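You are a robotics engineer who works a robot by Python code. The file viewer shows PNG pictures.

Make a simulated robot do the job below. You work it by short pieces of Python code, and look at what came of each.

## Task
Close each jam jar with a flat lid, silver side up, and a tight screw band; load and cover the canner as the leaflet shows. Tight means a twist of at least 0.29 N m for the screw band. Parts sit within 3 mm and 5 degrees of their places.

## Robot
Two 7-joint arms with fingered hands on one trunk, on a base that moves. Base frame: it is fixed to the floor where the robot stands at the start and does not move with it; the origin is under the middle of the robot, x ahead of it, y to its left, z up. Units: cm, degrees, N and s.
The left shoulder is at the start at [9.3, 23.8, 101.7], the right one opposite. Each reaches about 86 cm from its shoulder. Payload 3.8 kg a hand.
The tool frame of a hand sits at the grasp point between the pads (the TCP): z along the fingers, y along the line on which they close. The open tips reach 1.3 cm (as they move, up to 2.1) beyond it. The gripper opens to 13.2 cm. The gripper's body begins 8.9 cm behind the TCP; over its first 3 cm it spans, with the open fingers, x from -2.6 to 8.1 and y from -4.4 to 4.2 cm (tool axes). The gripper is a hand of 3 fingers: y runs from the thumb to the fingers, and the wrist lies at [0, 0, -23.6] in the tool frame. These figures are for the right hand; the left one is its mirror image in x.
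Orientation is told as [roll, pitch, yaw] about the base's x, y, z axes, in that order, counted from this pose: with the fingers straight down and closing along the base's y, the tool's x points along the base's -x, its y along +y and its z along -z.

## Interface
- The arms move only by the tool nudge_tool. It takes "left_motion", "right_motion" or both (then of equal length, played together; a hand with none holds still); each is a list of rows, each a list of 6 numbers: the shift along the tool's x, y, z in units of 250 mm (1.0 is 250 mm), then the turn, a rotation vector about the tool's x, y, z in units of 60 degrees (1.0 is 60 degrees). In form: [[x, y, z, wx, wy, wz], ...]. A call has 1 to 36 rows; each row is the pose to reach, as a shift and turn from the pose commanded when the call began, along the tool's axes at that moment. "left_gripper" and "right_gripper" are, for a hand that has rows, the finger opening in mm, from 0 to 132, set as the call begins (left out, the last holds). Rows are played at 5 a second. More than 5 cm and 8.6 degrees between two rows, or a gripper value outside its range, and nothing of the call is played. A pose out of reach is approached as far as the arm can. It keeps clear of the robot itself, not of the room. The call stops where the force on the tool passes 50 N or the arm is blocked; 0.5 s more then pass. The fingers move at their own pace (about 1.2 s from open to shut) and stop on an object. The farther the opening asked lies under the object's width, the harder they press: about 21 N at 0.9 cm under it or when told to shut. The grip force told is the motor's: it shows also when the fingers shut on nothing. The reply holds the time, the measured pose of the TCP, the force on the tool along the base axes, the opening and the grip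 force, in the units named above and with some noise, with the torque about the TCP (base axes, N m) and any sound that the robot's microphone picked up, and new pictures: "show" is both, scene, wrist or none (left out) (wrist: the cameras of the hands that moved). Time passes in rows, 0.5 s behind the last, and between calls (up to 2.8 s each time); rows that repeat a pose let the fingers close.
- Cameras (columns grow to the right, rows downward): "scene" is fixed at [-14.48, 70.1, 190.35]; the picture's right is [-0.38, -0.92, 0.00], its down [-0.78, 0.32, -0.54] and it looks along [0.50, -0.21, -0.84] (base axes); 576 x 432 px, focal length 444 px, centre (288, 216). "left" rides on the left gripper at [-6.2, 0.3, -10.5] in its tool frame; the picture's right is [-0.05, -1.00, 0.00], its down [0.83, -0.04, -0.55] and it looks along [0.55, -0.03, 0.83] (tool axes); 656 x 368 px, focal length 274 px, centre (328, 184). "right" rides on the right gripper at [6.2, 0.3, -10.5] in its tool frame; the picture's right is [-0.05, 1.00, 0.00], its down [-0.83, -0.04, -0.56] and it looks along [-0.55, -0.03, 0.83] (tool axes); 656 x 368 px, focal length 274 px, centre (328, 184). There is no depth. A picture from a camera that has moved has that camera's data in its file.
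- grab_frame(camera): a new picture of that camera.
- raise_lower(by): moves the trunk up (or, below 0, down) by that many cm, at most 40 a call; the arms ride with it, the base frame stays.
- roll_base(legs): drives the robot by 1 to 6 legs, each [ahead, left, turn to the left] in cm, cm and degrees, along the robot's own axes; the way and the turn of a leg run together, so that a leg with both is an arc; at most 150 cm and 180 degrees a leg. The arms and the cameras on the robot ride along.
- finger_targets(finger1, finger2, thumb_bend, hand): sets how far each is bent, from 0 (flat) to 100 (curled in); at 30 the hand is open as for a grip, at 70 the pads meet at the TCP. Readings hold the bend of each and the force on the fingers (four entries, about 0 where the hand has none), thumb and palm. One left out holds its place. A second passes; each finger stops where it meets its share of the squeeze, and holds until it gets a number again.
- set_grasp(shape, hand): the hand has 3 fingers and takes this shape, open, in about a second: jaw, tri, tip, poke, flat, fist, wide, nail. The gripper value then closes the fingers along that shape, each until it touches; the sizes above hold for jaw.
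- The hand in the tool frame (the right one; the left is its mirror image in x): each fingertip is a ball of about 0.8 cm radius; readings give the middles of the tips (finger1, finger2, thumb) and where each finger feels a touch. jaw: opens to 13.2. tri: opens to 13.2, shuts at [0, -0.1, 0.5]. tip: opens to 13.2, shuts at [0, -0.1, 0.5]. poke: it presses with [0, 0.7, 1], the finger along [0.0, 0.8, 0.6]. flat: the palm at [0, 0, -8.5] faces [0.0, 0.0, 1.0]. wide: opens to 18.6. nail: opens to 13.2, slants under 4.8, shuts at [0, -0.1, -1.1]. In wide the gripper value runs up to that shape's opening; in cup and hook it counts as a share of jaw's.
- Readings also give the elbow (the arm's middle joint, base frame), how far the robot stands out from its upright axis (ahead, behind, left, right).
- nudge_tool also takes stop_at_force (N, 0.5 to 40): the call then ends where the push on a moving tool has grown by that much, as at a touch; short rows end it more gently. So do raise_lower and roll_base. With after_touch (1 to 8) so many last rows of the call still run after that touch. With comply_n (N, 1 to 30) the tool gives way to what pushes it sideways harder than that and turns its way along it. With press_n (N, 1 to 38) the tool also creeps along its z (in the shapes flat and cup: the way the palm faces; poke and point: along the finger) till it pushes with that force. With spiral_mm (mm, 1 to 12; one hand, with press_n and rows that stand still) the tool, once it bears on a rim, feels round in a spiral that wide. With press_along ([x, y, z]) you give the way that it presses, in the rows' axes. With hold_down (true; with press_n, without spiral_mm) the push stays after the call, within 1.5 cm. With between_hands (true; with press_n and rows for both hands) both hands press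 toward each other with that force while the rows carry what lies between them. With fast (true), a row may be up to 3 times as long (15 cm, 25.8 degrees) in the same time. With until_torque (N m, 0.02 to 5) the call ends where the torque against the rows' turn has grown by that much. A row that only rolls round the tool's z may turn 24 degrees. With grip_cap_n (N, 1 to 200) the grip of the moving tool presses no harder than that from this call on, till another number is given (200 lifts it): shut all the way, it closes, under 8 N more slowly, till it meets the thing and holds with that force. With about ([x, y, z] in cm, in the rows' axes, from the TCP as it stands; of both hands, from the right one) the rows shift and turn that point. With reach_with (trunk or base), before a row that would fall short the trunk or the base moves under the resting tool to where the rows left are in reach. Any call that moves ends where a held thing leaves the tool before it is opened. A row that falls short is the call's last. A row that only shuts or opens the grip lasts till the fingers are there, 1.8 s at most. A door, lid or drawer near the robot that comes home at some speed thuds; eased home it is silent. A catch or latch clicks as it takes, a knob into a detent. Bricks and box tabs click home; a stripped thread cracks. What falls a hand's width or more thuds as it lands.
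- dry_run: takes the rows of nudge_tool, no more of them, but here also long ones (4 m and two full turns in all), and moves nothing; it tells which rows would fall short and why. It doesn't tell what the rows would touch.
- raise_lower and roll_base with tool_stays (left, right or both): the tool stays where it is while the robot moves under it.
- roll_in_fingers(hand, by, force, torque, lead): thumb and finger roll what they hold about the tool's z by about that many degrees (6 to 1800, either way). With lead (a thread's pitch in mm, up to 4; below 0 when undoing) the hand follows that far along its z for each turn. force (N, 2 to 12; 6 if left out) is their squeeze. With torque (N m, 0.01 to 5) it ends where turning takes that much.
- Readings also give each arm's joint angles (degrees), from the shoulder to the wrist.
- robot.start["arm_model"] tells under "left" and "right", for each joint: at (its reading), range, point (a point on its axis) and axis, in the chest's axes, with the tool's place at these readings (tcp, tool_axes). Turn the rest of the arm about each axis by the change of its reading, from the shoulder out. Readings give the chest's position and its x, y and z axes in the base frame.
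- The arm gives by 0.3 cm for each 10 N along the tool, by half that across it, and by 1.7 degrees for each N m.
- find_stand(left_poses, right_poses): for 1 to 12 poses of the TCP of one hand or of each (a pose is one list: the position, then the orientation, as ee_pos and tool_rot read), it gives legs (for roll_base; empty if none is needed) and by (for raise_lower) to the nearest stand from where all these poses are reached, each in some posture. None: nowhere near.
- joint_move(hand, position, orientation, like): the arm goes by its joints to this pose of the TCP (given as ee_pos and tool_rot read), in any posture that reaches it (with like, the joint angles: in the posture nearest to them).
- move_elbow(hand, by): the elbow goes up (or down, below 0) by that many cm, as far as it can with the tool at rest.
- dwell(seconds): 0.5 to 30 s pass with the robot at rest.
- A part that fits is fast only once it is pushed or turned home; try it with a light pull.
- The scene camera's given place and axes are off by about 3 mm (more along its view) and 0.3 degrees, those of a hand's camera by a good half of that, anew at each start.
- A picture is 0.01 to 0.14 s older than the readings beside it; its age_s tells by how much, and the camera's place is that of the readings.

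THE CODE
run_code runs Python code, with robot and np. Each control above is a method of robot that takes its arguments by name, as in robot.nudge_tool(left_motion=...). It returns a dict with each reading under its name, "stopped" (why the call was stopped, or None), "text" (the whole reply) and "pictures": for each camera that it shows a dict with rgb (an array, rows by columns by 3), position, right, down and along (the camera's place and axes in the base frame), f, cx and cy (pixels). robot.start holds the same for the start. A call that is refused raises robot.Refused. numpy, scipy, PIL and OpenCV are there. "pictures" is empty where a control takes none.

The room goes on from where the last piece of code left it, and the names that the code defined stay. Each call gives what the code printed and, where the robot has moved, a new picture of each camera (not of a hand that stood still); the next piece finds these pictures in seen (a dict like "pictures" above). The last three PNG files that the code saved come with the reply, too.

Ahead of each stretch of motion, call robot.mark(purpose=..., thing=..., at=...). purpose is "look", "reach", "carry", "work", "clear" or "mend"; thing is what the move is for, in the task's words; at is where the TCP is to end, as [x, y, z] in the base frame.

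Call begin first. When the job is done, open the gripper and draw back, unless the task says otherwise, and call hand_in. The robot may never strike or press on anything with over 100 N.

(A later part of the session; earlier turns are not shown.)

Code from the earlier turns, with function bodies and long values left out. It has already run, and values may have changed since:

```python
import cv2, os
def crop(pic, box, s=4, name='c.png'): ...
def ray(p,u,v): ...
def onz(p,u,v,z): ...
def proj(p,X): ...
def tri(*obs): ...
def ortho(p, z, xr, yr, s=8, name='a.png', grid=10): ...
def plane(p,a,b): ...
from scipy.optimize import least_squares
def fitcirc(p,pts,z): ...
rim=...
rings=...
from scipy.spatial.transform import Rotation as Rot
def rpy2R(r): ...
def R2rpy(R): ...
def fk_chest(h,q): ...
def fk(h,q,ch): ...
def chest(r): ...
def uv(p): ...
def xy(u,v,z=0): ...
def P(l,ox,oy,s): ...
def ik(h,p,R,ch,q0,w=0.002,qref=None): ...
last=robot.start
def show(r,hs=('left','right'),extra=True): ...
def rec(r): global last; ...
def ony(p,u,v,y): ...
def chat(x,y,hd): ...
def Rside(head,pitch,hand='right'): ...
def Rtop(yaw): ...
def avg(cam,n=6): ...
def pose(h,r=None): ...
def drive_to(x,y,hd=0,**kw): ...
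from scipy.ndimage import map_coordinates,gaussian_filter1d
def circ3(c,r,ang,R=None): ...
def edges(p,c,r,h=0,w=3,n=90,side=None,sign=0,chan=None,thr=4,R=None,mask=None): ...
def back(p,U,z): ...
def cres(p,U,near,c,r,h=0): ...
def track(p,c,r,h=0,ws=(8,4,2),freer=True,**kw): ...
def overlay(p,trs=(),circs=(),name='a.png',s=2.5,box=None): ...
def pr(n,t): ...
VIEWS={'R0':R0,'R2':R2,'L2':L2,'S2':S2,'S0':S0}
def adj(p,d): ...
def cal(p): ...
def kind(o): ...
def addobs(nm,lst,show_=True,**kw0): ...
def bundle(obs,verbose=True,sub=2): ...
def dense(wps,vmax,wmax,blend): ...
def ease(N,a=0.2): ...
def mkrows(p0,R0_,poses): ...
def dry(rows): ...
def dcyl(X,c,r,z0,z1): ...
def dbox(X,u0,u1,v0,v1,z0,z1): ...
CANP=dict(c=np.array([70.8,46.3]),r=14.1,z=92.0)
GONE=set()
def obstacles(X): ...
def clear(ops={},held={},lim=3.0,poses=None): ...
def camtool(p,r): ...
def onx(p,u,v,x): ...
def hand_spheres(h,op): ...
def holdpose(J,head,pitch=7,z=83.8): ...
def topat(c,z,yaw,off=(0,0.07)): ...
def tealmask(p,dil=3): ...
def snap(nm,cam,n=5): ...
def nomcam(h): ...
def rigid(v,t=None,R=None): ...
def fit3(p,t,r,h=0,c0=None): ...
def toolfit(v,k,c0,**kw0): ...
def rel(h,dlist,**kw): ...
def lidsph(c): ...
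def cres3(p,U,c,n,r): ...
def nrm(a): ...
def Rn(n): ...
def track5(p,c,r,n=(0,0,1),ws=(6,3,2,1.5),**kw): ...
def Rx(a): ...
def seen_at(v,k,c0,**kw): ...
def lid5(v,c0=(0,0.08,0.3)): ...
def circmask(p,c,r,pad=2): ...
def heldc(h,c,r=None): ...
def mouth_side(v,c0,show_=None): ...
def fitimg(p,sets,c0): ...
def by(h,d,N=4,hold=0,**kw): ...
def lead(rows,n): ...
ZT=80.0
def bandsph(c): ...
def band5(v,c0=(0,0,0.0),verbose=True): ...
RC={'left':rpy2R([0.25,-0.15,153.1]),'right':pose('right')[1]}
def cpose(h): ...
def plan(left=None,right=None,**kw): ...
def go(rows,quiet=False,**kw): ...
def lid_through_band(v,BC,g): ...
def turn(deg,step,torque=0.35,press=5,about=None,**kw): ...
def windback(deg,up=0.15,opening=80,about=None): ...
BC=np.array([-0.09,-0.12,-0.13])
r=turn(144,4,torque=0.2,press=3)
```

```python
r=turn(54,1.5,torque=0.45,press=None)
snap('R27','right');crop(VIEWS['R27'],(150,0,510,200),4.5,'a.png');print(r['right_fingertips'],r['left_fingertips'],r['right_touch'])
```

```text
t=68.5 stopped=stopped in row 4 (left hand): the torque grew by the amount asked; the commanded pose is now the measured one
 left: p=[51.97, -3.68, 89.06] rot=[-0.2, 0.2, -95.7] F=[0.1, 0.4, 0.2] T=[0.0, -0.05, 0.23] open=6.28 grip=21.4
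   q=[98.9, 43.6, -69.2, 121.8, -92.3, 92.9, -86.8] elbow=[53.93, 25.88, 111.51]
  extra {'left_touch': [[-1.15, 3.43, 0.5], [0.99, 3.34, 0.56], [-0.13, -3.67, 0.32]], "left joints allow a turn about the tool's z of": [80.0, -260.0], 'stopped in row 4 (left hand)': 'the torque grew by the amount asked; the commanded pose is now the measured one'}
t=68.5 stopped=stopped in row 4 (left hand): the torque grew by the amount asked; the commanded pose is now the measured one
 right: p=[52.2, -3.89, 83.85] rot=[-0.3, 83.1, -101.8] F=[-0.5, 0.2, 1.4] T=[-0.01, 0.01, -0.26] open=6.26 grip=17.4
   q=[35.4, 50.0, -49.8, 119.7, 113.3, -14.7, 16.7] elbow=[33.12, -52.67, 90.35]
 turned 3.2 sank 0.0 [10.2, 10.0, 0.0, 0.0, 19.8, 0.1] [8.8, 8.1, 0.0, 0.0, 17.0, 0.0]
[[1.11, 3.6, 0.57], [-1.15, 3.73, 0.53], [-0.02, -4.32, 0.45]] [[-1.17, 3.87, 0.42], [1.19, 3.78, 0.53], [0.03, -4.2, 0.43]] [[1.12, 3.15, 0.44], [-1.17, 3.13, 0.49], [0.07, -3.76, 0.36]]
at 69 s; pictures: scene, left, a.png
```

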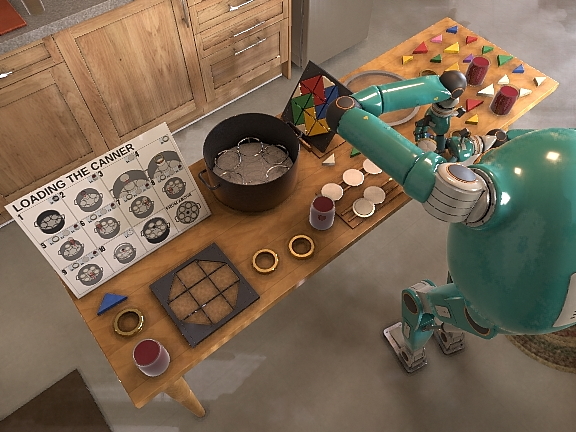

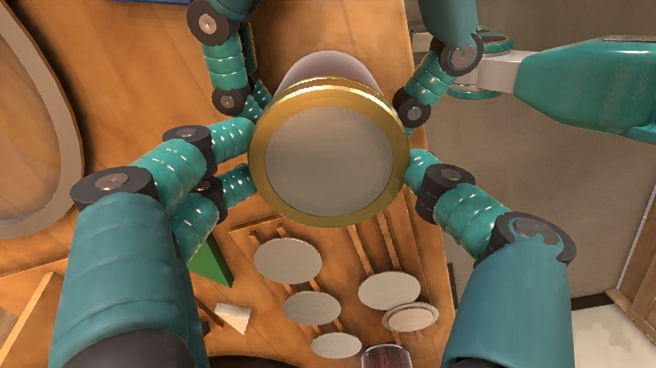

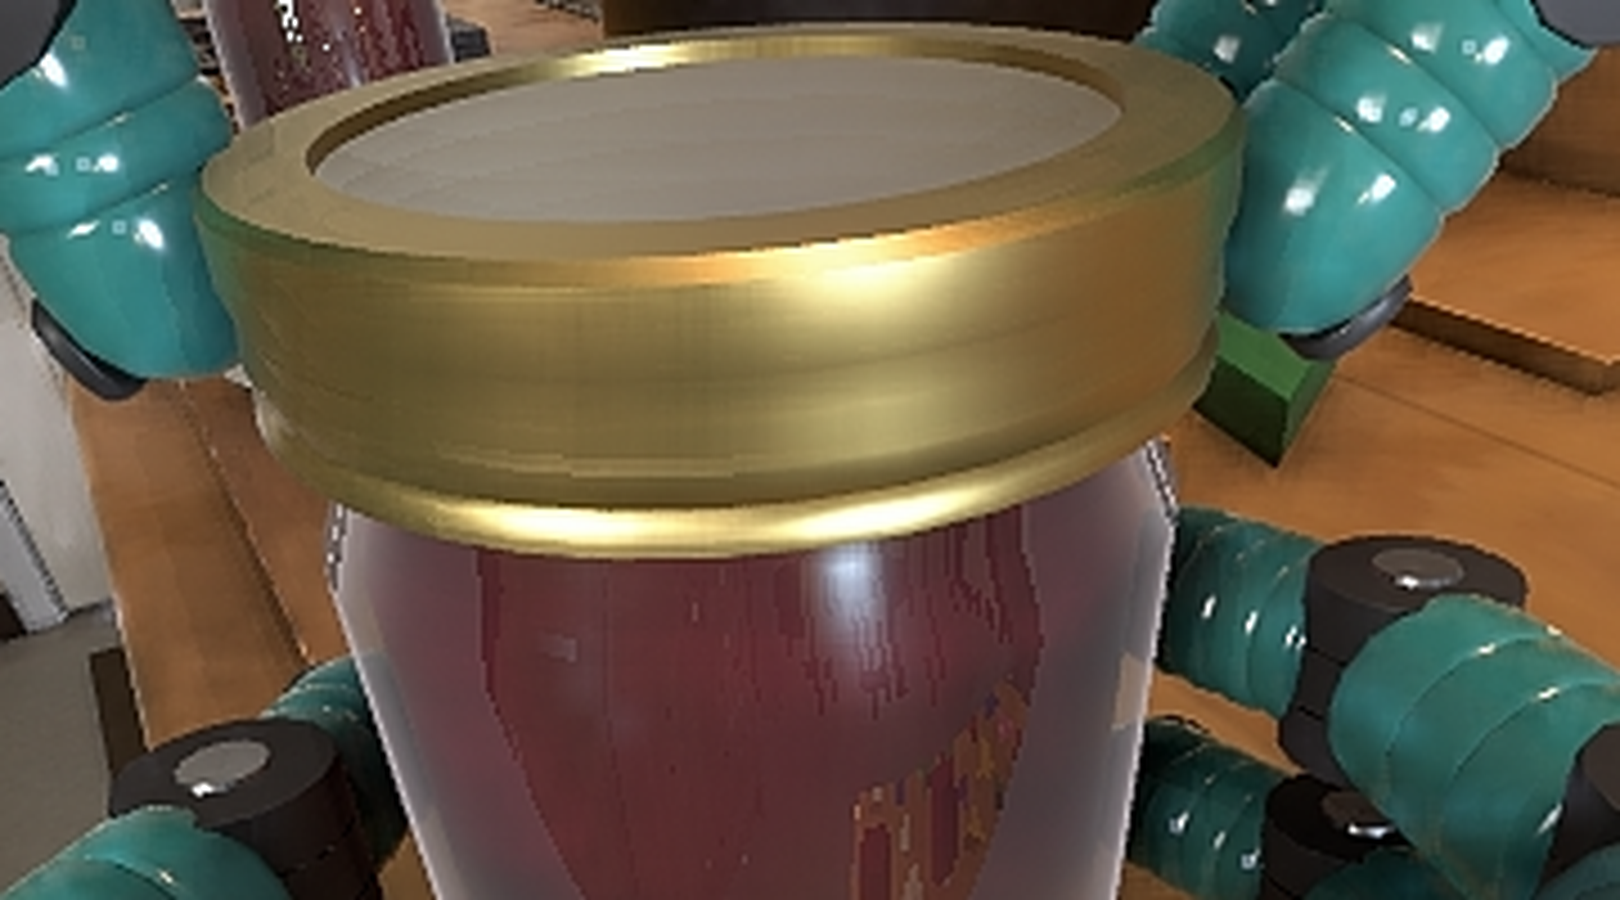

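```python
RC['left']=rpy2R([0,0,-95.7]);RC['right']=pose('right')[1]
snap('L27','left');BC,n,t=band5(VIEWS['L27'],BC)
def jarsph(c): return np.array([[c[0]+2.7*np.cos(a),c[1]+2.7*np.sin(a),c[2]+z,0.9] for a in np.arange(12)*np.pi/6 for z in(0.9,3,5,7,8.3)])
def base_xy(): return np.array(last['robot x, y, heading'][:2])
GONE.add('J3')
pl,Rl=cpose('left');prr,Rr=cpose('right');Rpark=Rside(80,10)
park=np.r_[base_xy()+[31,-17],94.5]
robot.mark(purpose='carry',thing='jam jar',at=[75.5,52.3,90])
rows=plan(left=[(pl+[0,0,5],Rtop(-93)),(np.array([54,1,100]),Rtop(-78)),(np.array([58,10,102.8]),Rtop(-58))],right=[(prr-7*Rr[:,2]+[0,0,1],Rr),(park,Rpark)],vmax=2.4,blend=1.2)
clear(ops={'right':10},held={'left':jarsph(BC)})
# distance of the right hand from the lifted jar
S=hand_spheres('right',10);print([round(float((dcyl(S[:,:3]@R.T+p,a,3.6,a[2]-9.1,a[2]+.1)-S[:,3]).min()),1) for (p,R),(a,_) in zip(plan.poses['right'],plan.poses['left'])])
r=dry(rows)
```

```text
band in tool [-0.11 -0.13 -0.04] tilt deg [ 0.93 -0.04] 90 0.17 | level fit [-0.1  -0.13  0.01] 0.28
 clear left {'table': (0.8, 1)}
 clear right {'table': (2.0, 1), 'B5': (2.7, 2)}
 hands apart 1.2 1
[1.1, 1.5, 3.0, 5.2, 8.0, 11.0, 14.5, 18.2, 22.2, 26.1, 29.0, 30.6]
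12 rows: every row is in reach
left fingertips at the last pose, as now bent (base frame): [[62.2, 10.9, 102.3], [60.8, 12.9, 102.4], [54.6, 7.7, 102.5]]
right fingertips at the last pose, as now bent (base frame): [[51.1, -24.4, 95.7], [51.0, -24.8, 93.3], [43.2, -23.4, 94.5]]
at 69 s; pictures: scene
```

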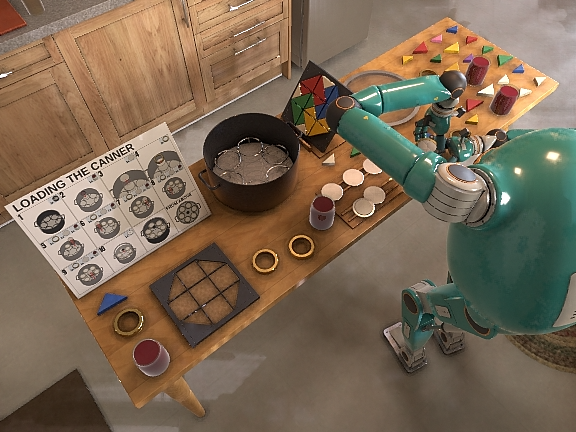

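```python
rows=plan(left=[(pl+[0,0,5],Rtop(-93)),(np.array([54,1,100]),Rtop(-78)),(np.array([58,10,102.8]),Rtop(-58))],right=[(prr-7*Rr[:,2]+[0,0,1],Rr),(park,Rpark)],vmax=2.0,blend=1.2)
r=go(lead(rows,2),right_gripper=102);print(r['left_finger forces'])
snap('L28','left');band5(VIEWS['L28'],BC)
```

```text
t=73.6 stopped=None
 left: p=[58.13, 10.02, 102.9] rot=[0.1, 0.4, -58.3] F=[0.1, 0.9, -4.3] T=[-0.04, 0.05, 0.02] open=6.28 grip=21.2
   q=[104.5, 68.1, -56.2, 115.2, -74.0, 103.3, -74.8] elbow=[47.25, 36.54, 119.31]
 right: p=[47.32, -24.38, 94.71] rot=[-0.9, 80.1, -100.2] F=[-0.3, -0.3, 0.0] T=[-0.01, -0.05, 0.07] open=10.16 grip=0.1
   q=[-5.5, 69.9, 6.7, 131.1, 142.9, -46.0, 5.6] elbow=[17.59, -61.99, 101.12]
  extra {'left_touch': [[-1.15, 3.41, 0.53], [0.97, 3.3, 0.5], [-0.11, -3.63, 0.41]], "left joints allow a turn about the tool's z of": [100.0, -250.0], "right joints allow a turn about the tool's z of": [180.0, -210.0]}
[10.1, 10.1, 0.0, 0.1, 19.7, 0.1]
 band in tool [-0.12 -0.12  0.  ] tilt deg [0.64 0.27] 90 0.15 | level fit [-0.11 -0.12  0.04] 0.23
at 74 s; pictures: scene, right, left
```

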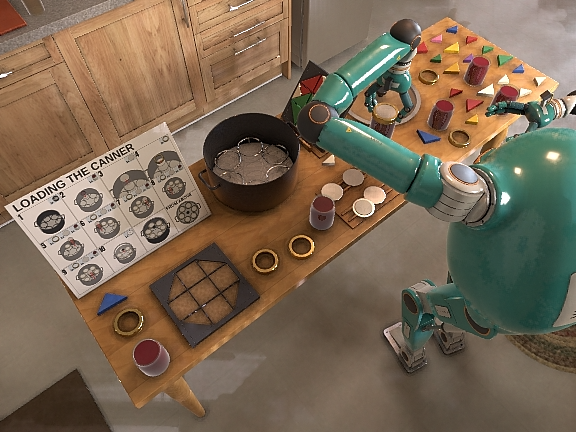

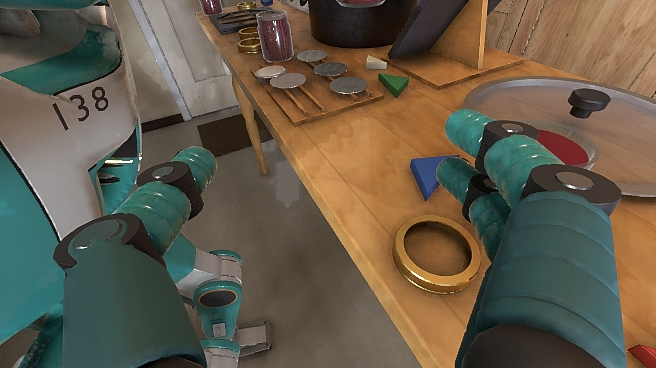

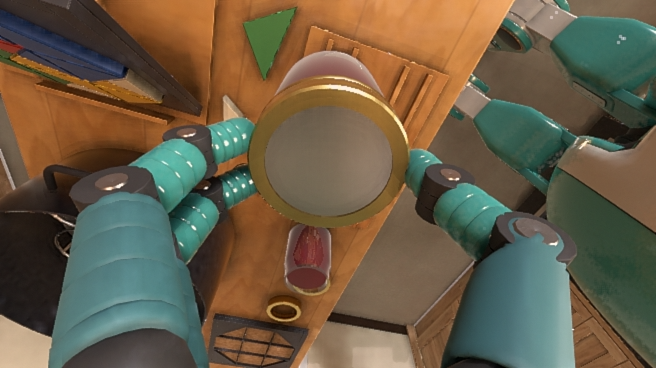

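```python
def drive_to(x,y,**kw):
    bx,by_,bh=last['robot x, y, heading'];a=np.radians(bh);dx,dy=x-bx,y-by_
    dh=-bh if abs(bh)>2 else 0
    leg=[float(dx*np.cos(a)+dy*np.sin(a)),float(-dx*np.sin(a)+dy*np.cos(a)),float(dh)]
    r=rec(robot.roll_base(legs=[leg],**kw));show(r)
    Rz=Rot.from_euler('z',r['robot x, y, heading'][2]-bh,degrees=True).as_matrix()
    for h in RC:
        if kw.get('tool_stays') not in(h,'both'): RC[h]=Rz@RC[h]
    ex={k:v for k,v in r.items() if k not in robot.start and 'touch' not in k}
    if ex: print(ex)
    return r
r=drive_to(19,9.5)
snap('L29','left',8);snap('S29','scene',8);band5(VIEWS['L29'],BC)
crop(VIEWS['L29'],(0,0,330,260),4,'a.png')
```

```text
t=80.2 stopped=None
 left: p=[60.96, 26.64, 102.85] rot=[0.0, 0.4, -58.3] F=[0.9, -1.0, -4.7] T=[0.05, 0.0, 0.02] open=6.28 grip=21.0
   q=[104.5, 68.1, -56.3, 115.1, -74.1, 103.3, -74.8] elbow=[50.09, 53.56, 119.11]
 right: p=[50.12, -7.67, 94.57] rot=[-0.8, 80.2, -100.4] F=[0.2, -0.6, -0.2] T=[0.01, 0.02, 0.02] open=10.16 grip=0.1
   q=[-5.5, 69.9, 6.6, 131.0, 142.9, -46.0, 5.6] elbow=[20.17, -45.65, 101.24]
 base=[18.96, 9.18, 0.0] chest=[21.14, 9.43, 112.7] pitch=20.3
 band in tool [-0.12 -0.12 -0.  ] tilt deg [0.77 0.29] 90 0.16 | level fit [-0.11 -0.12  0.04] 0.26
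at 80 s; pictures: scene, right, left, a.png
```

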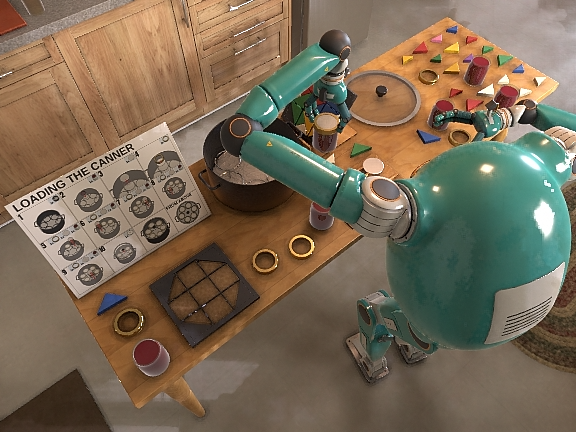

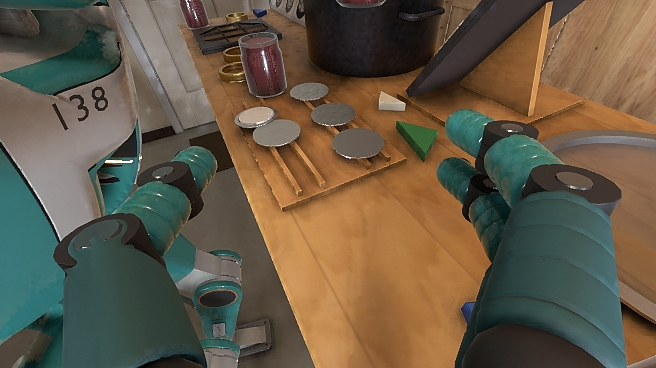

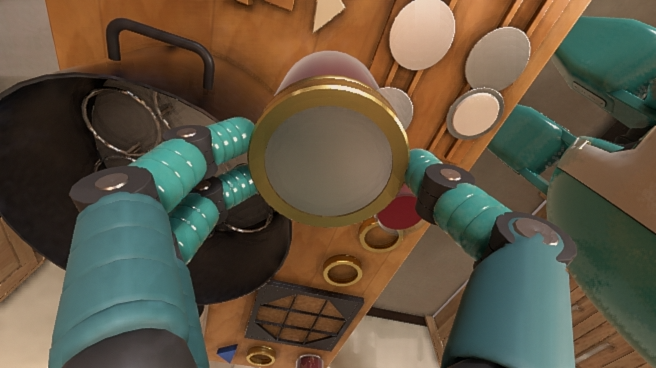

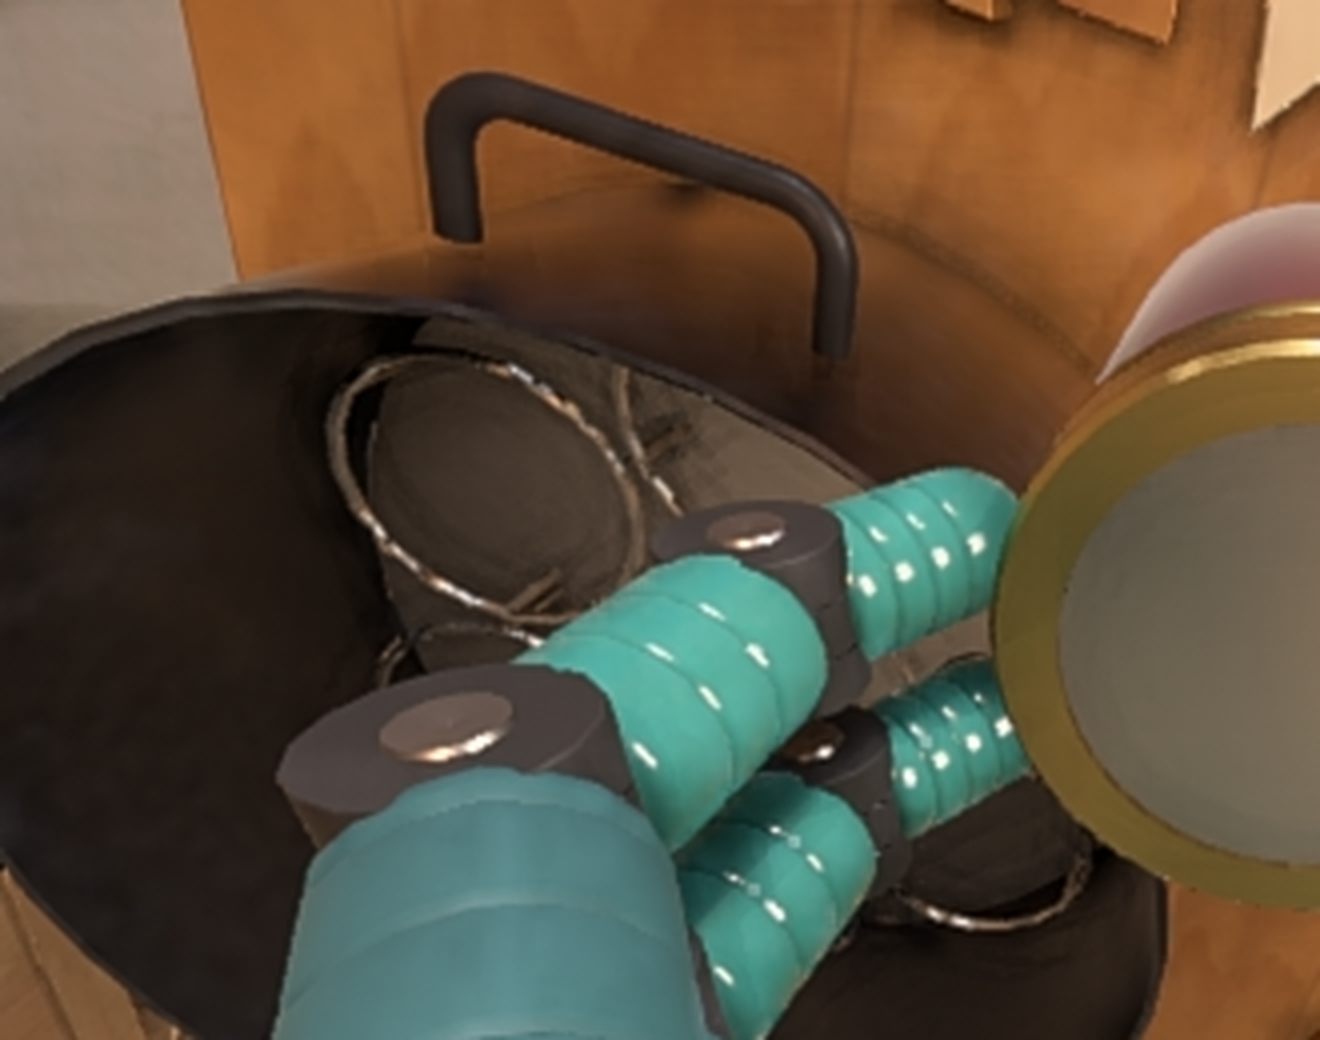

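```python
RING_ANG={'BL':30,'BR':-30,'L':90,'R':-90,'FL':150,'FR':-150}
CO=[]  # (view, what, pixels)
CO+=[('L29','BR',P([(420,357),(370,372),(338,410),(337,455),(360,505),(400,555),(450,590),(510,613),(560,615),(620,580),(637,530),(625,480),(590,425),(540,385),(480,360)],0,0,4)),
('L29','R',P([(621,370),(624,415),(645,465),(672,500)],0,0,4)),('L29','BL',P([(385,680),(410,645),(470,628),(535,640)],0,0,4)),
('L29','FL',P([(910,905),(970,925),(1030,917),(1070,890),(1083,850)],0,0,4)),
('L29','rim',P([(0,868),(60,940),(130,1005),(185,1040),(1166,900),(1164,980),(1150,1035),(0,378),(100,325),(200,297),(300,290),(450,305),(600,347),(750,408),(870,480)],0,0,4))]
for k,n in(('back','BR'),('left','BL'),('right','R'),('fr','FR'),('fl','L')): CO.append(('S0',n,[(190+x/10,100+y/10) for x,y in rings[k]]))
CO.append(('S0','rim',rim))
CM=np.array([69.6,46.1,92,14.0,8.55,82.8,4.0,16.5])
def ringc(n,m=None):
    m=CM if m is None else m;a=np.radians(m[7]+RING_ANG[n]);return np.array([m[0]+m[4]*np.cos(a),m[1]+m[4]*np.sin(a),m[5]])
def vmean(v):
    if v['cam']=='scene' or 'rd' not in v: return cal(v)
    a=cal(v);b=rigid(v);q=dict(a)
    for k in('position','right','down','along'): q[k]=(a[k]+b[k])/2
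    return q
def fitcanner():
    global CM
    vs=sorted({c[0] for c in CO});base_={v:vmean(VIEWS[v]) for v in vs}
    def f(x):
        o=[];ps={}
        for i,v in enumerate(vs):
            d=x[8+6*i:][:6];ps[v]=adj(base_[v],d);o.append(d/([.06]*3+[.08]*3 if VIEWS[v]['cam']!='scene' else [.12,.12,.3,.03,.03,.05]))
        for v,w,U in CO:
            U=np.array(U);c,r=(x[:3],x[3]) if w=='rim' else (ringc(w,x),x[6])
            o.append(cres(ps[v],U,np.zeros(len(U),bool),c,r)/0.7)
        return np.concatenate(o)
    s=least_squares(f,np.r_[CM,np.zeros(6*len(vs))],loss='soft_l1');CM=s.x[:8]
    print('canner',CM,'sd',np.sqrt(np.diag(np.linalg.pinv(s.jac.T@s.jac)))[:8],'rms',np.std(s.fun).round(2))
    for i,v in enumerate(vs): print('  ',v,s.x[8+6*i:][:6])
    CANP.update(c=CM[:2].copy(),r=CM[3]-.1,z=CM[2])
fitcanner();print({k:ringc(k).round(2) for k in RING_ANG})
def cancircs(): return [(CM[:3],CM[3])]+[(ringc(k),CM[6]) for k in RING_ANG]
overlay(vmean(VIEWS['L29']),[],cancircs(),box=(0,0,330,320),s=4)
```

```text
canner [68.64 46.22 93.44 13.86  8.56 83.82  3.91 16.19] sd [0.09 0.11 0.11 0.05 0.05 0.14 0.03 0.25] rms 0.76
   L29 [-0.02  0.01  0.01 -0.    0.03  0.01]
   S0 [ 0.14 -0.   -0.08 -0.    0.02  0.01]
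{'BL': array([74.57, 52.4 , 83.82]), 'BR': array([76.95, 44.18, 83.82]), 'L': array([66.26, 54.44, 83.82]), 'R': array([71.03, 38.01, 83.82]), 'FL': array([60.33, 48.27, 83.82]), 'FR': array([62.72, 40.05, 83.82])}
at 80 s; pictures: a.png
```

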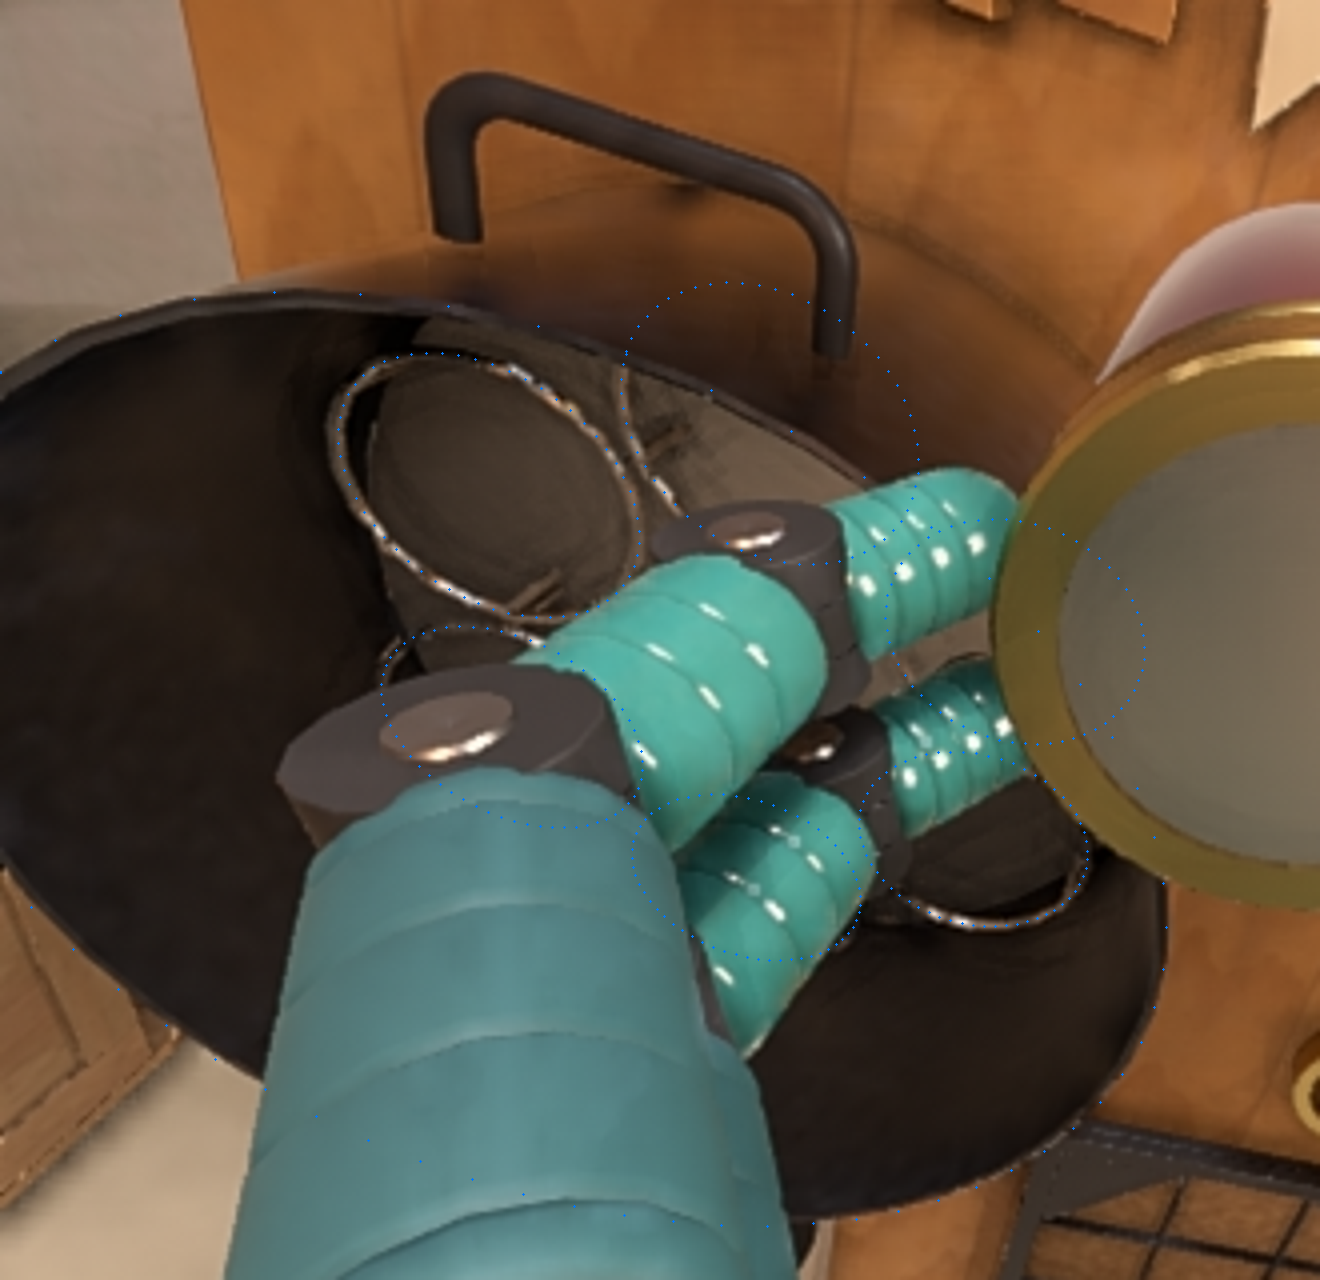

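```python
BC=np.array([-0.11,-0.12,0.0])
pl,Rl=cpose('left')
rows=plan(left=[(np.array([61.8,28.3,104.8]),Rtop(-52)),(np.array([67,38,104.8]),Rtop(-22))],vmax=2.2,blend=0.8);clear(held={'left':jarsph(BC)});r=dry(rows)
if 'every row is in reach' in r['text']:
    r=go(rows);snap('L30','left',8);band5(VIEWS['L30'],BC)
    overlay(vmean(VIEWS['L30']),[],cancircs(),box=(0,0,330,260),s=4,name='a.png');overlay(vmean(VIEWS['L30']),[],cancircs(),box=(150,150,500,368),s=4,name='b.png')
```

```text
clear left {'stand': (-0.9, 3), 'canner': (2.2, 6)}
 hands apart 31.1 1
8 rows: every row is in reach
left fingertips at the last pose, as now bent (base frame): [[69.6, 41.2, 104.4], [67.3, 42.0, 104.4], [65.4, 34.2, 104.5]]
t=82.3 stopped=None
 left: p=[67.18, 38.26, 104.96] rot=[0.2, 0.7, -22.3] F=[0.3, 0.2, -4.5] T=[0.0, 0.03, -0.01] open=6.28 grip=21.1
   q=[105.9, 79.1, -61.5, 99.6, -75.3, 104.2, -64.7] elbow=[45.75, 57.21, 120.68]
  extra {'left_touch': [[-1.05, 3.32, 0.53], [1.02, 3.32, 0.5], [-0.12, -3.68, 0.35]], "left joints allow a turn about the tool's z of": [110.0, -240.0]}
 band in tool [-0.13 -0.11 -0.  ] tilt deg [0.74 0.23] 90 0.19 | level fit [-0.12 -0.12  0.04] 0.27
at 82 s; pictures: scene, left, a.png, b.png
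```

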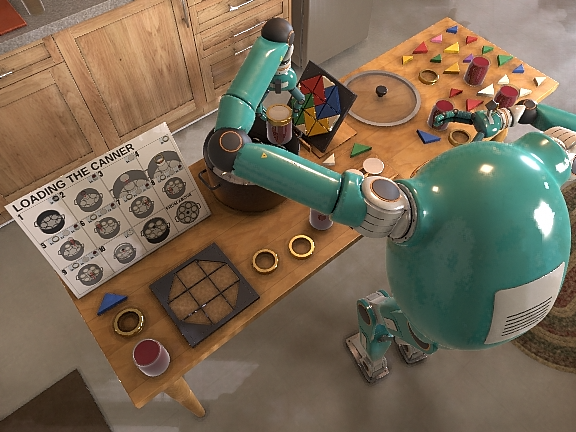

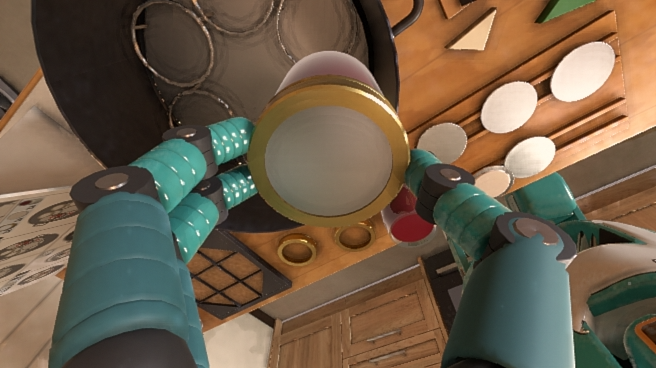

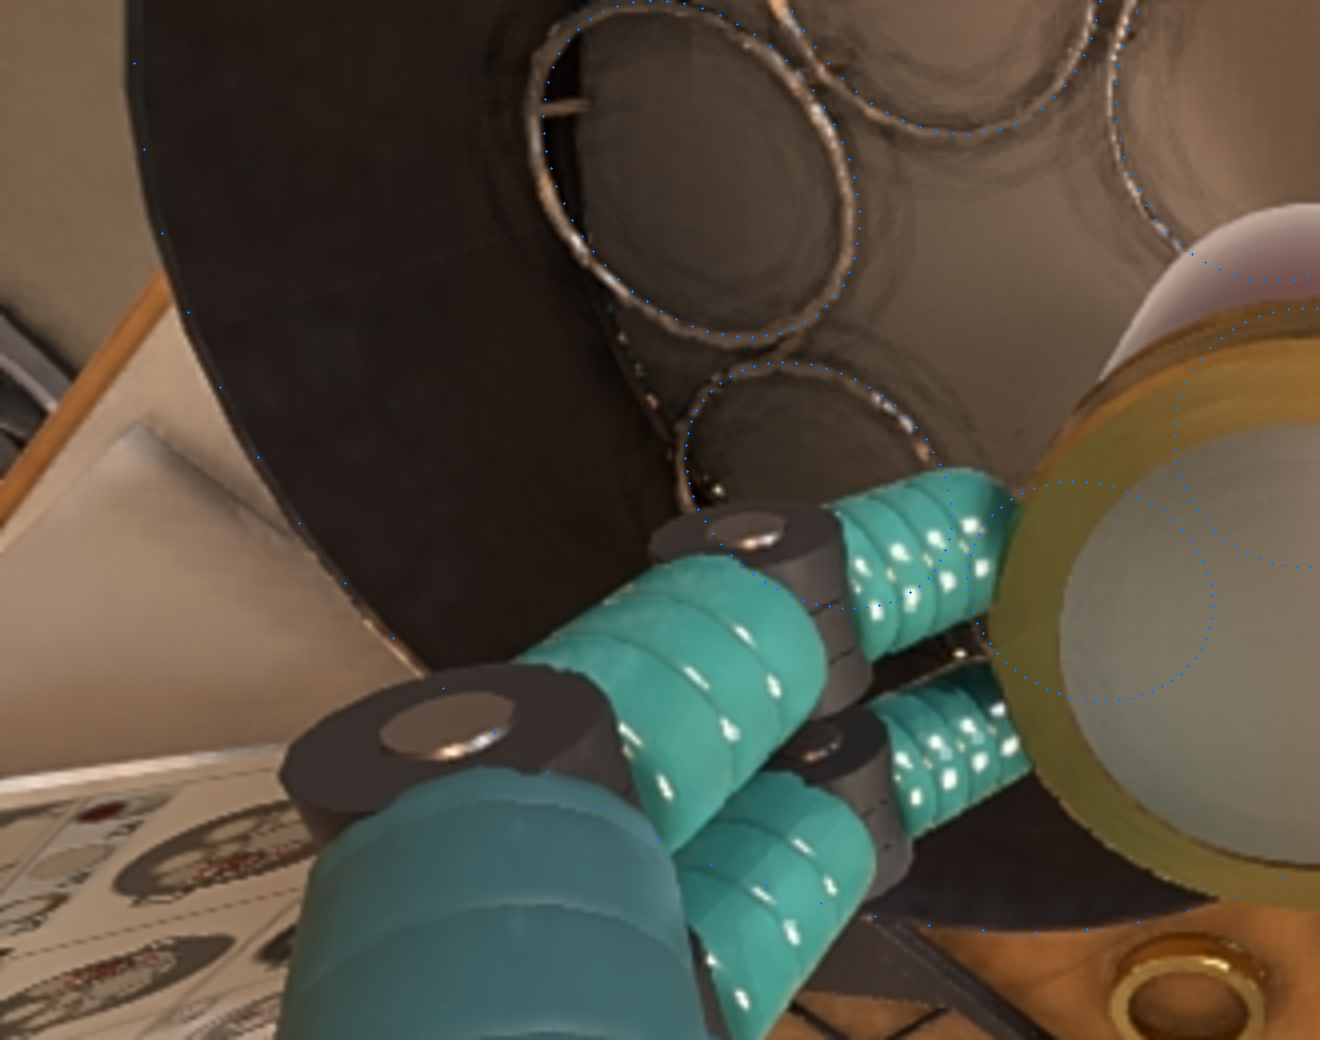

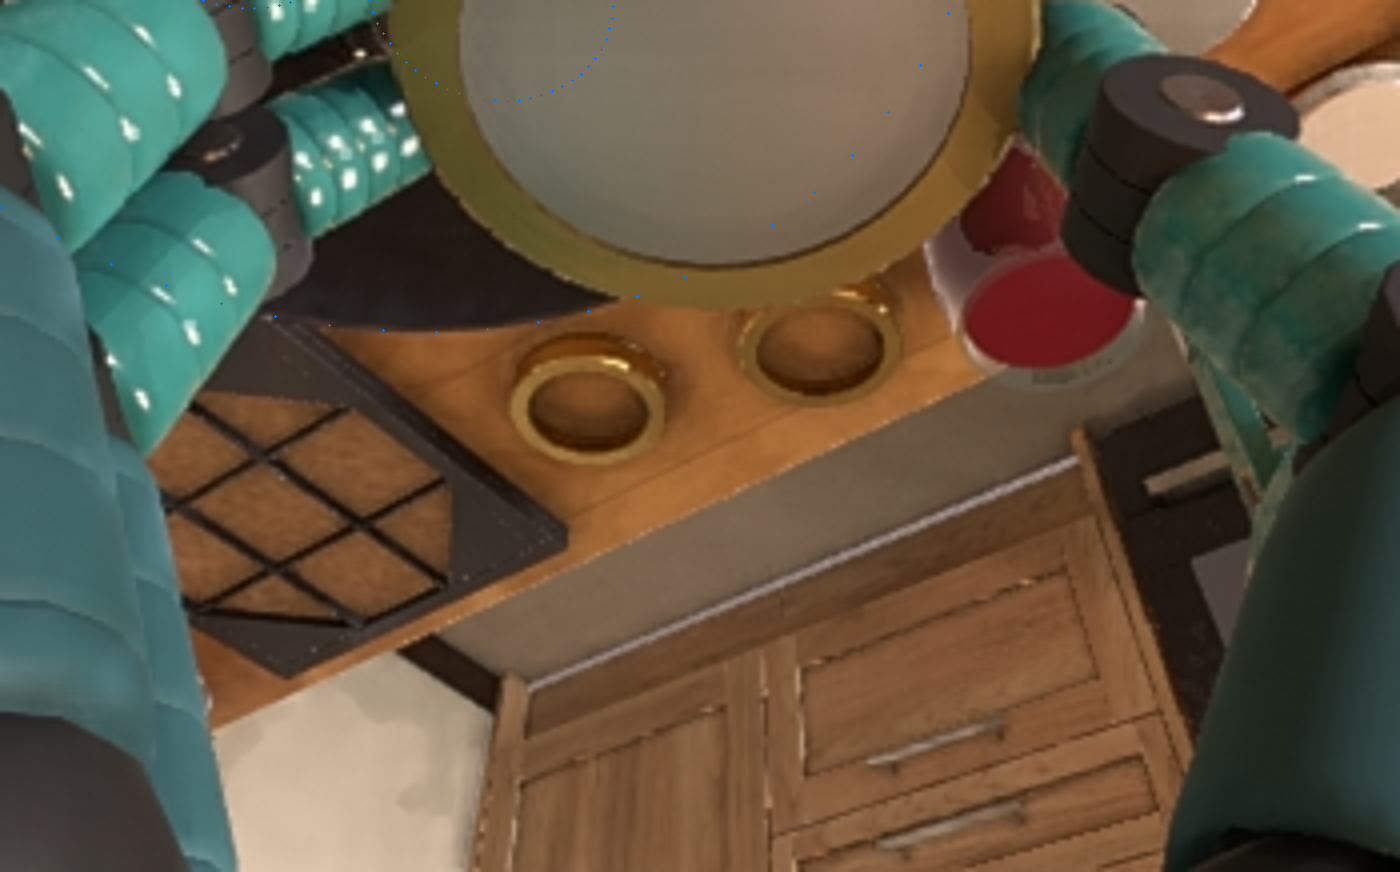

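```python
_obst=obstacles
def obstacles(X):
    o=_obst(X)
    o['stand']=np.minimum.reduce([dbox(X,70,95,-13,-5,ZT,98.5),dbox(X,70,95,-5,0,ZT,92),dbox(X,70,95,0,6,ZT,85)])
    o['rack']=dbox(X,45.3,61.5,-10.05,15,ZT,81.45)
    o['leaflet']=np.minimum(dbox(X,74,84,43,88,ZT,88),dbox(X,84,102,39,89,ZT,98))
    for k in LOADED: o['in_'+k]=dcyl(X,ringc(k),3.6,ZT,ZTOP)
    return o
LOADED=[];ZTOP=90.3
def ridge(p,c,r,w=3,n=60,mask=None,thr=1.0):
    ang=np.arange(n)*2*np.pi/n;d=circ3([0,0,0],1,ang);X=np.asarray(c)+r*d
    U=proj(p,X);T=proj(p,X+0.01*np.cross([0,0,1.],d))-U;T/=np.linalg.norm(T,axis=1)[:,None];N=np.stack([T[:,1],-T[:,0]],1)
    s=np.arange(-w-4,w+4.01,.25);img=np.sqrt(p['rgb'].mean(2))*10
    prof=np.mean([map_coordinates(img,[(Q:=U[:,None]+N[:,None]*s[None,:,None]+t*T[:,None])[...,1]-.5,Q[...,0]-.5],order=1,mode='nearest') for t in(-1,0,1)],0)
    g=-gaussian_filter1d(prof,5,axis=1,order=2)*16;out=[]
    for i in range(n):
        k=16+np.argmax(g[i,16:-16]);q=U[i]+N[i]*s[k]
        if g[i,k]>thr and 16<k<len(s)-17 and 4<q[0]<652 and 4<q[1]<364 and not(mask is not None and mask[int(q[1]),int(q[0])]): out.append(q)
    return np.array(out).reshape(-1,2)
def heldmask(v):
    m=np.zeros((368,656),np.uint8)
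    cv2.fillPoly(m,[np.array([(262,115),(215,110),(160,122),(128,160),(65,180),(40,368),(600,368),(585,230),(470,165),(430,143),(400,140),(395,90),(360,48),(295,48),(262,85)])],1)
    cv2.fillPoly(m,[np.array([(258,205),(215,250),(210,368),(435,368),(465,260),(415,200),(380,228),(290,235)])],0)
    return m>0
def addrings(nm,names,rim=True):
    p=vmean(VIEWS[nm]);m=heldmask(p);trs=[]
    for k in names:
        U=ridge(p,ringc(k),CM[6],mask=m)
        if len(U):
            X=back(p,U,CM[2])[0];U=U[np.linalg.norm(X[:,:2]-CM[:2],axis=1)<CM[3]-.6] if p['position'][2]>CM[2] else U
        if len(U)>5: CO.append((nm,k,U));trs.append(dict(U=U))
    if rim:
        U,nr=edges(p,CM[:3],CM[3],0,3,n=120,sign=1,mask=m,thr=8);CO.append((nm,'rim',U));trs.append(dict(U=U))
    return trs
trs=addrings('L30',['BL','BR','L','R']);fitcanner();overlay(VIEWS['L30'],trs,[],s=2.5)
print({k:ringc(k).round(2) for k in RING_ANG})
```

```text
canner [68.64 46.31 93.41 13.88  8.61 83.8   3.92 16.44] sd [0.06 0.09 0.09 0.05 0.03 0.12 0.02 0.15] rms 0.83
   L29 [-0.06  0.04  0.03  0.    0.02 -0.03]
   L30 [ 0.06 -0.01 -0.01 -0.02  0.05  0.11]
   S0 [ 0.08  0.03 -0.15 -0.    0.01  0.  ]
{'BL': array([74.58, 52.55, 83.8 ]), 'BR': array([77.01, 44.29, 83.8 ]), 'L': array([66.21, 54.56, 83.8 ]), 'R': array([71.08, 38.05, 83.8 ]), 'FL': array([60.27, 48.33, 83.8 ]), 'FR': array([62.71, 40.07, 83.8 ])}
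at 82 s; pictures: a.png
```

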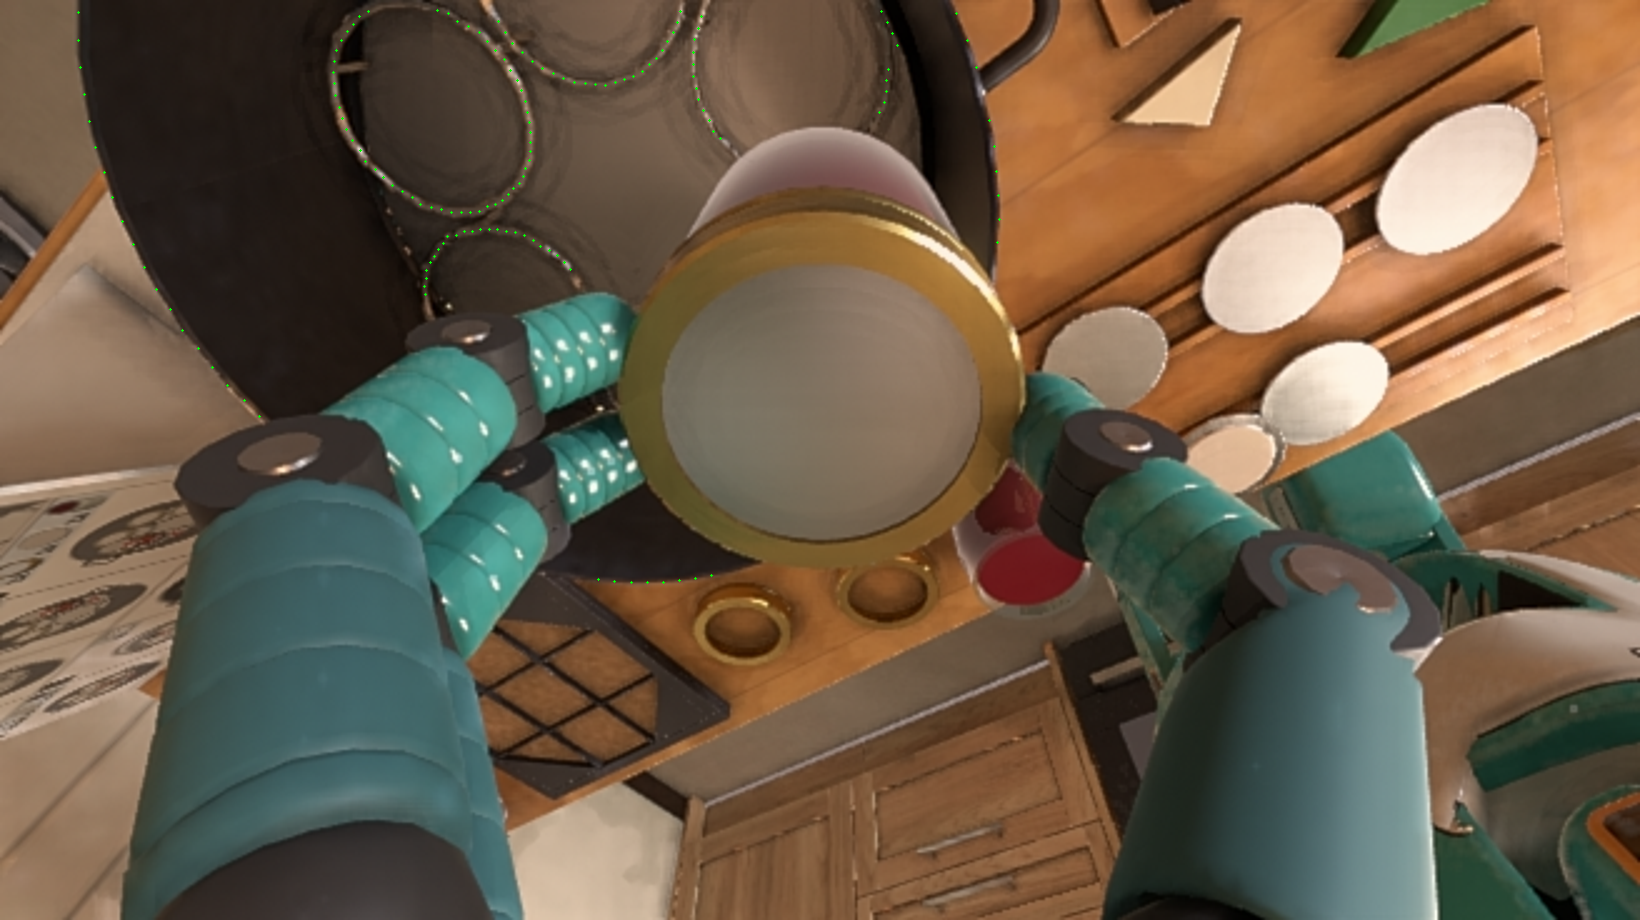

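```python
CANP['r']=13.72
def room(k,yaw,op,loaded,ztop=90.3):
    S=hand_spheres('left',op);c=ringc(k);p,R=topat(c,ztop,yaw,(-0.1,-0.1));X=S[:,:3]@R.T+p
    a=13.6-np.linalg.norm(X[:,:2]-CM[:2],axis=1);b=X[:,2]-CM[2]
    dw=np.where(b<0,a,np.hypot(np.maximum(np.abs(a+.14)-.14,0),b))-S[:,3]
    dn=min([(dcyl(X,ringc(j),3.58,ZT,ztop)-S[:,3]).min() for j in loaded]+[9])
    return dw.min(),dn
order=['BL','BR','L','R','FL','FR']
for i,k in enumerate(order):
    res=[(y,)+room(k,y,7.7,order[:i]) for y in range(-180,180,3)]
    sc=np.array([min(a,b) for y,a,b in res])
    pk=[res[j] for j in range(len(res)) if sc[j]>=sc[j-1] and sc[j]>=sc[(j+1)%len(res)]]
    print(k,[(y,round(a,2),round(b,2)) for y,a,b in pk],'ok:',[y for y,a,b in res if min(a,b)>0.4])
```

```text
BL [(-141, np.float64(1.66), 9), (-42, np.float64(-1.93), 9), (54, np.float64(1.85), 9)] ok: [-162, -159, -156, -153, -150, -147, -144, -141, -138, -135, -132, -129, -126, 36, 39, 42, 45, 48, 51, 54, 57, 60, 63, 66, 69, 72, 75]
BR [(-102, np.float64(-1.93), np.float64(3.06)), (-27, np.float64(0.28), np.float64(0.33)), (15, np.float64(0.51), np.float64(-0.45)), (18, np.float64(0.35), np.float64(-0.45)), (39, np.float64(-0.44), np.float64(-0.52)), (156, np.float64(1.53), np.float64(1.56))] ok: [138, 141, 144, 147, 150, 153, 156, 159, 162, 165, 168, 171]
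L [(-129, np.float64(-0.61), np.float64(-0.55)), (-105, np.float64(0.24), np.float64(-0.45)), (-102, np.float64(0.4), np.float64(-0.45)), (-63, np.float64(0.32), np.float64(0.28)), (18, np.float64(-1.93), np.float64(3.0)), (120, np.float64(1.46), np.float64(1.61))] ok: [105, 108, 111, 114, 117, 120, 123, 126, 129, 132, 135]
R [(-162, np.float64(-1.93), np.float64(3.06)), (-87, np.float64(0.28), np.float64(0.33)), (-45, np.float64(0.51), np.float64(-0.45)), (-42, np.float64(0.35), np.float64(-0.45)), (-21, np.float64(-0.44), np.float64(-0.52)), (96, np.float64(1.53), np.float64(1.56))] ok: [78, 81, 84, 87, 90, 93, 96, 99, 102, 105, 108, 111]
FL [(-180, np.float64(1.46), np.float64(1.61)), (-69, np.float64(-0.61), np.float64(-0.55)), (-45, np.float64(0.24), np.float64(-0.45)), (-42, np.float64(0.4), np.float64(-0.45)), (-3, np.float64(0.32), np.float64(0.28)), (78, np.float64(-1.93), np.float64(3.0))] ok: [-180, -177, -174, -171, -168, -165, 165, 168, 171, 174, 177]
FR [(-144, np.float64(0.48), np.float64(0.06)), (-105, np.float64(0.51), np.float64(-0.45)), (-102, np.float64(0.35), np.float64(-0.45)), (-81, np.float64(-0.44), np.float64(-0.52)), (-9, np.float64(-0.61), np.float64(-0.55)), (15, np.float64(0.24), np.float64(-0.45)), (18, np.float64(0.4), np.float64(-0.45)), (57, np.float64(0.32), np.float64(0.16)), (138, np.float64(-1.93), np.float64(3.0))] ok: []
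at 82 s; pictures: none, as the robot has not moved
```

```python
def safe(rows,ok=0.3,**kw):
    import io,contextlib
    b=io.StringIO()
    with contextlib.redirect_stdout(b): clear(**kw)
    print(b.getvalue(),end='');r=robot.dry_run(**rows);good='every row is in reach' in r['text']
    if not good: print(r['text'])
    return good
K='BL';YL=48
rows=plan(left=[topat(ringc(K)-[1.2,2,0],103,30,BC[:2]),topat(ringc(K),100,YL,BC[:2]),topat(ringc(K),96.3,YL,BC[:2])],vmax=2.2,blend=1.0)
if safe(rows,held={'left':jarsph(BC)}):
    r=go(rows);snap('L31','left',8);band5(VIEWS['L31'],BC)
    overlay(rigid(VIEWS['L31']),[],cancircs(),s=2.5)
    print('jar bottom',heldc('left',BC+[0,0,9.2]),ringc(K))
```

```text
clear left {'canner': (1.4, 11)}
 hands apart 42.8 1
t=85.3 stopped=None
 left: p=[74.1, 52.3, 96.23] rot=[0.3, -0.2, 47.8] F=[0.3, 0.7, -3.9] T=[0.01, 0.03, 0.01] open=6.28 grip=20.6
   q=[95.5, 80.0, -67.6, 75.3, -83.3, 93.6, -24.3] elbow=[44.94, 58.57, 117.84]
  extra {'left_touch': [[-1.03, 3.44, 0.49], [1.0, 3.31, 0.49], [-0.09, -3.62, 0.42]], "left joints allow a turn about the tool's z of": [140.0, -190.0]}
 band in tool [-0.14 -0.12  0.01] tilt deg [0.78 0.21] 90 0.23 | level fit [-0.13 -0.12  0.05] 0.32
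jar bottom [74.25 52.36 87.03] [74.58 52.55 83.8 ]
at 85 s; pictures: scene, left, a.png
```

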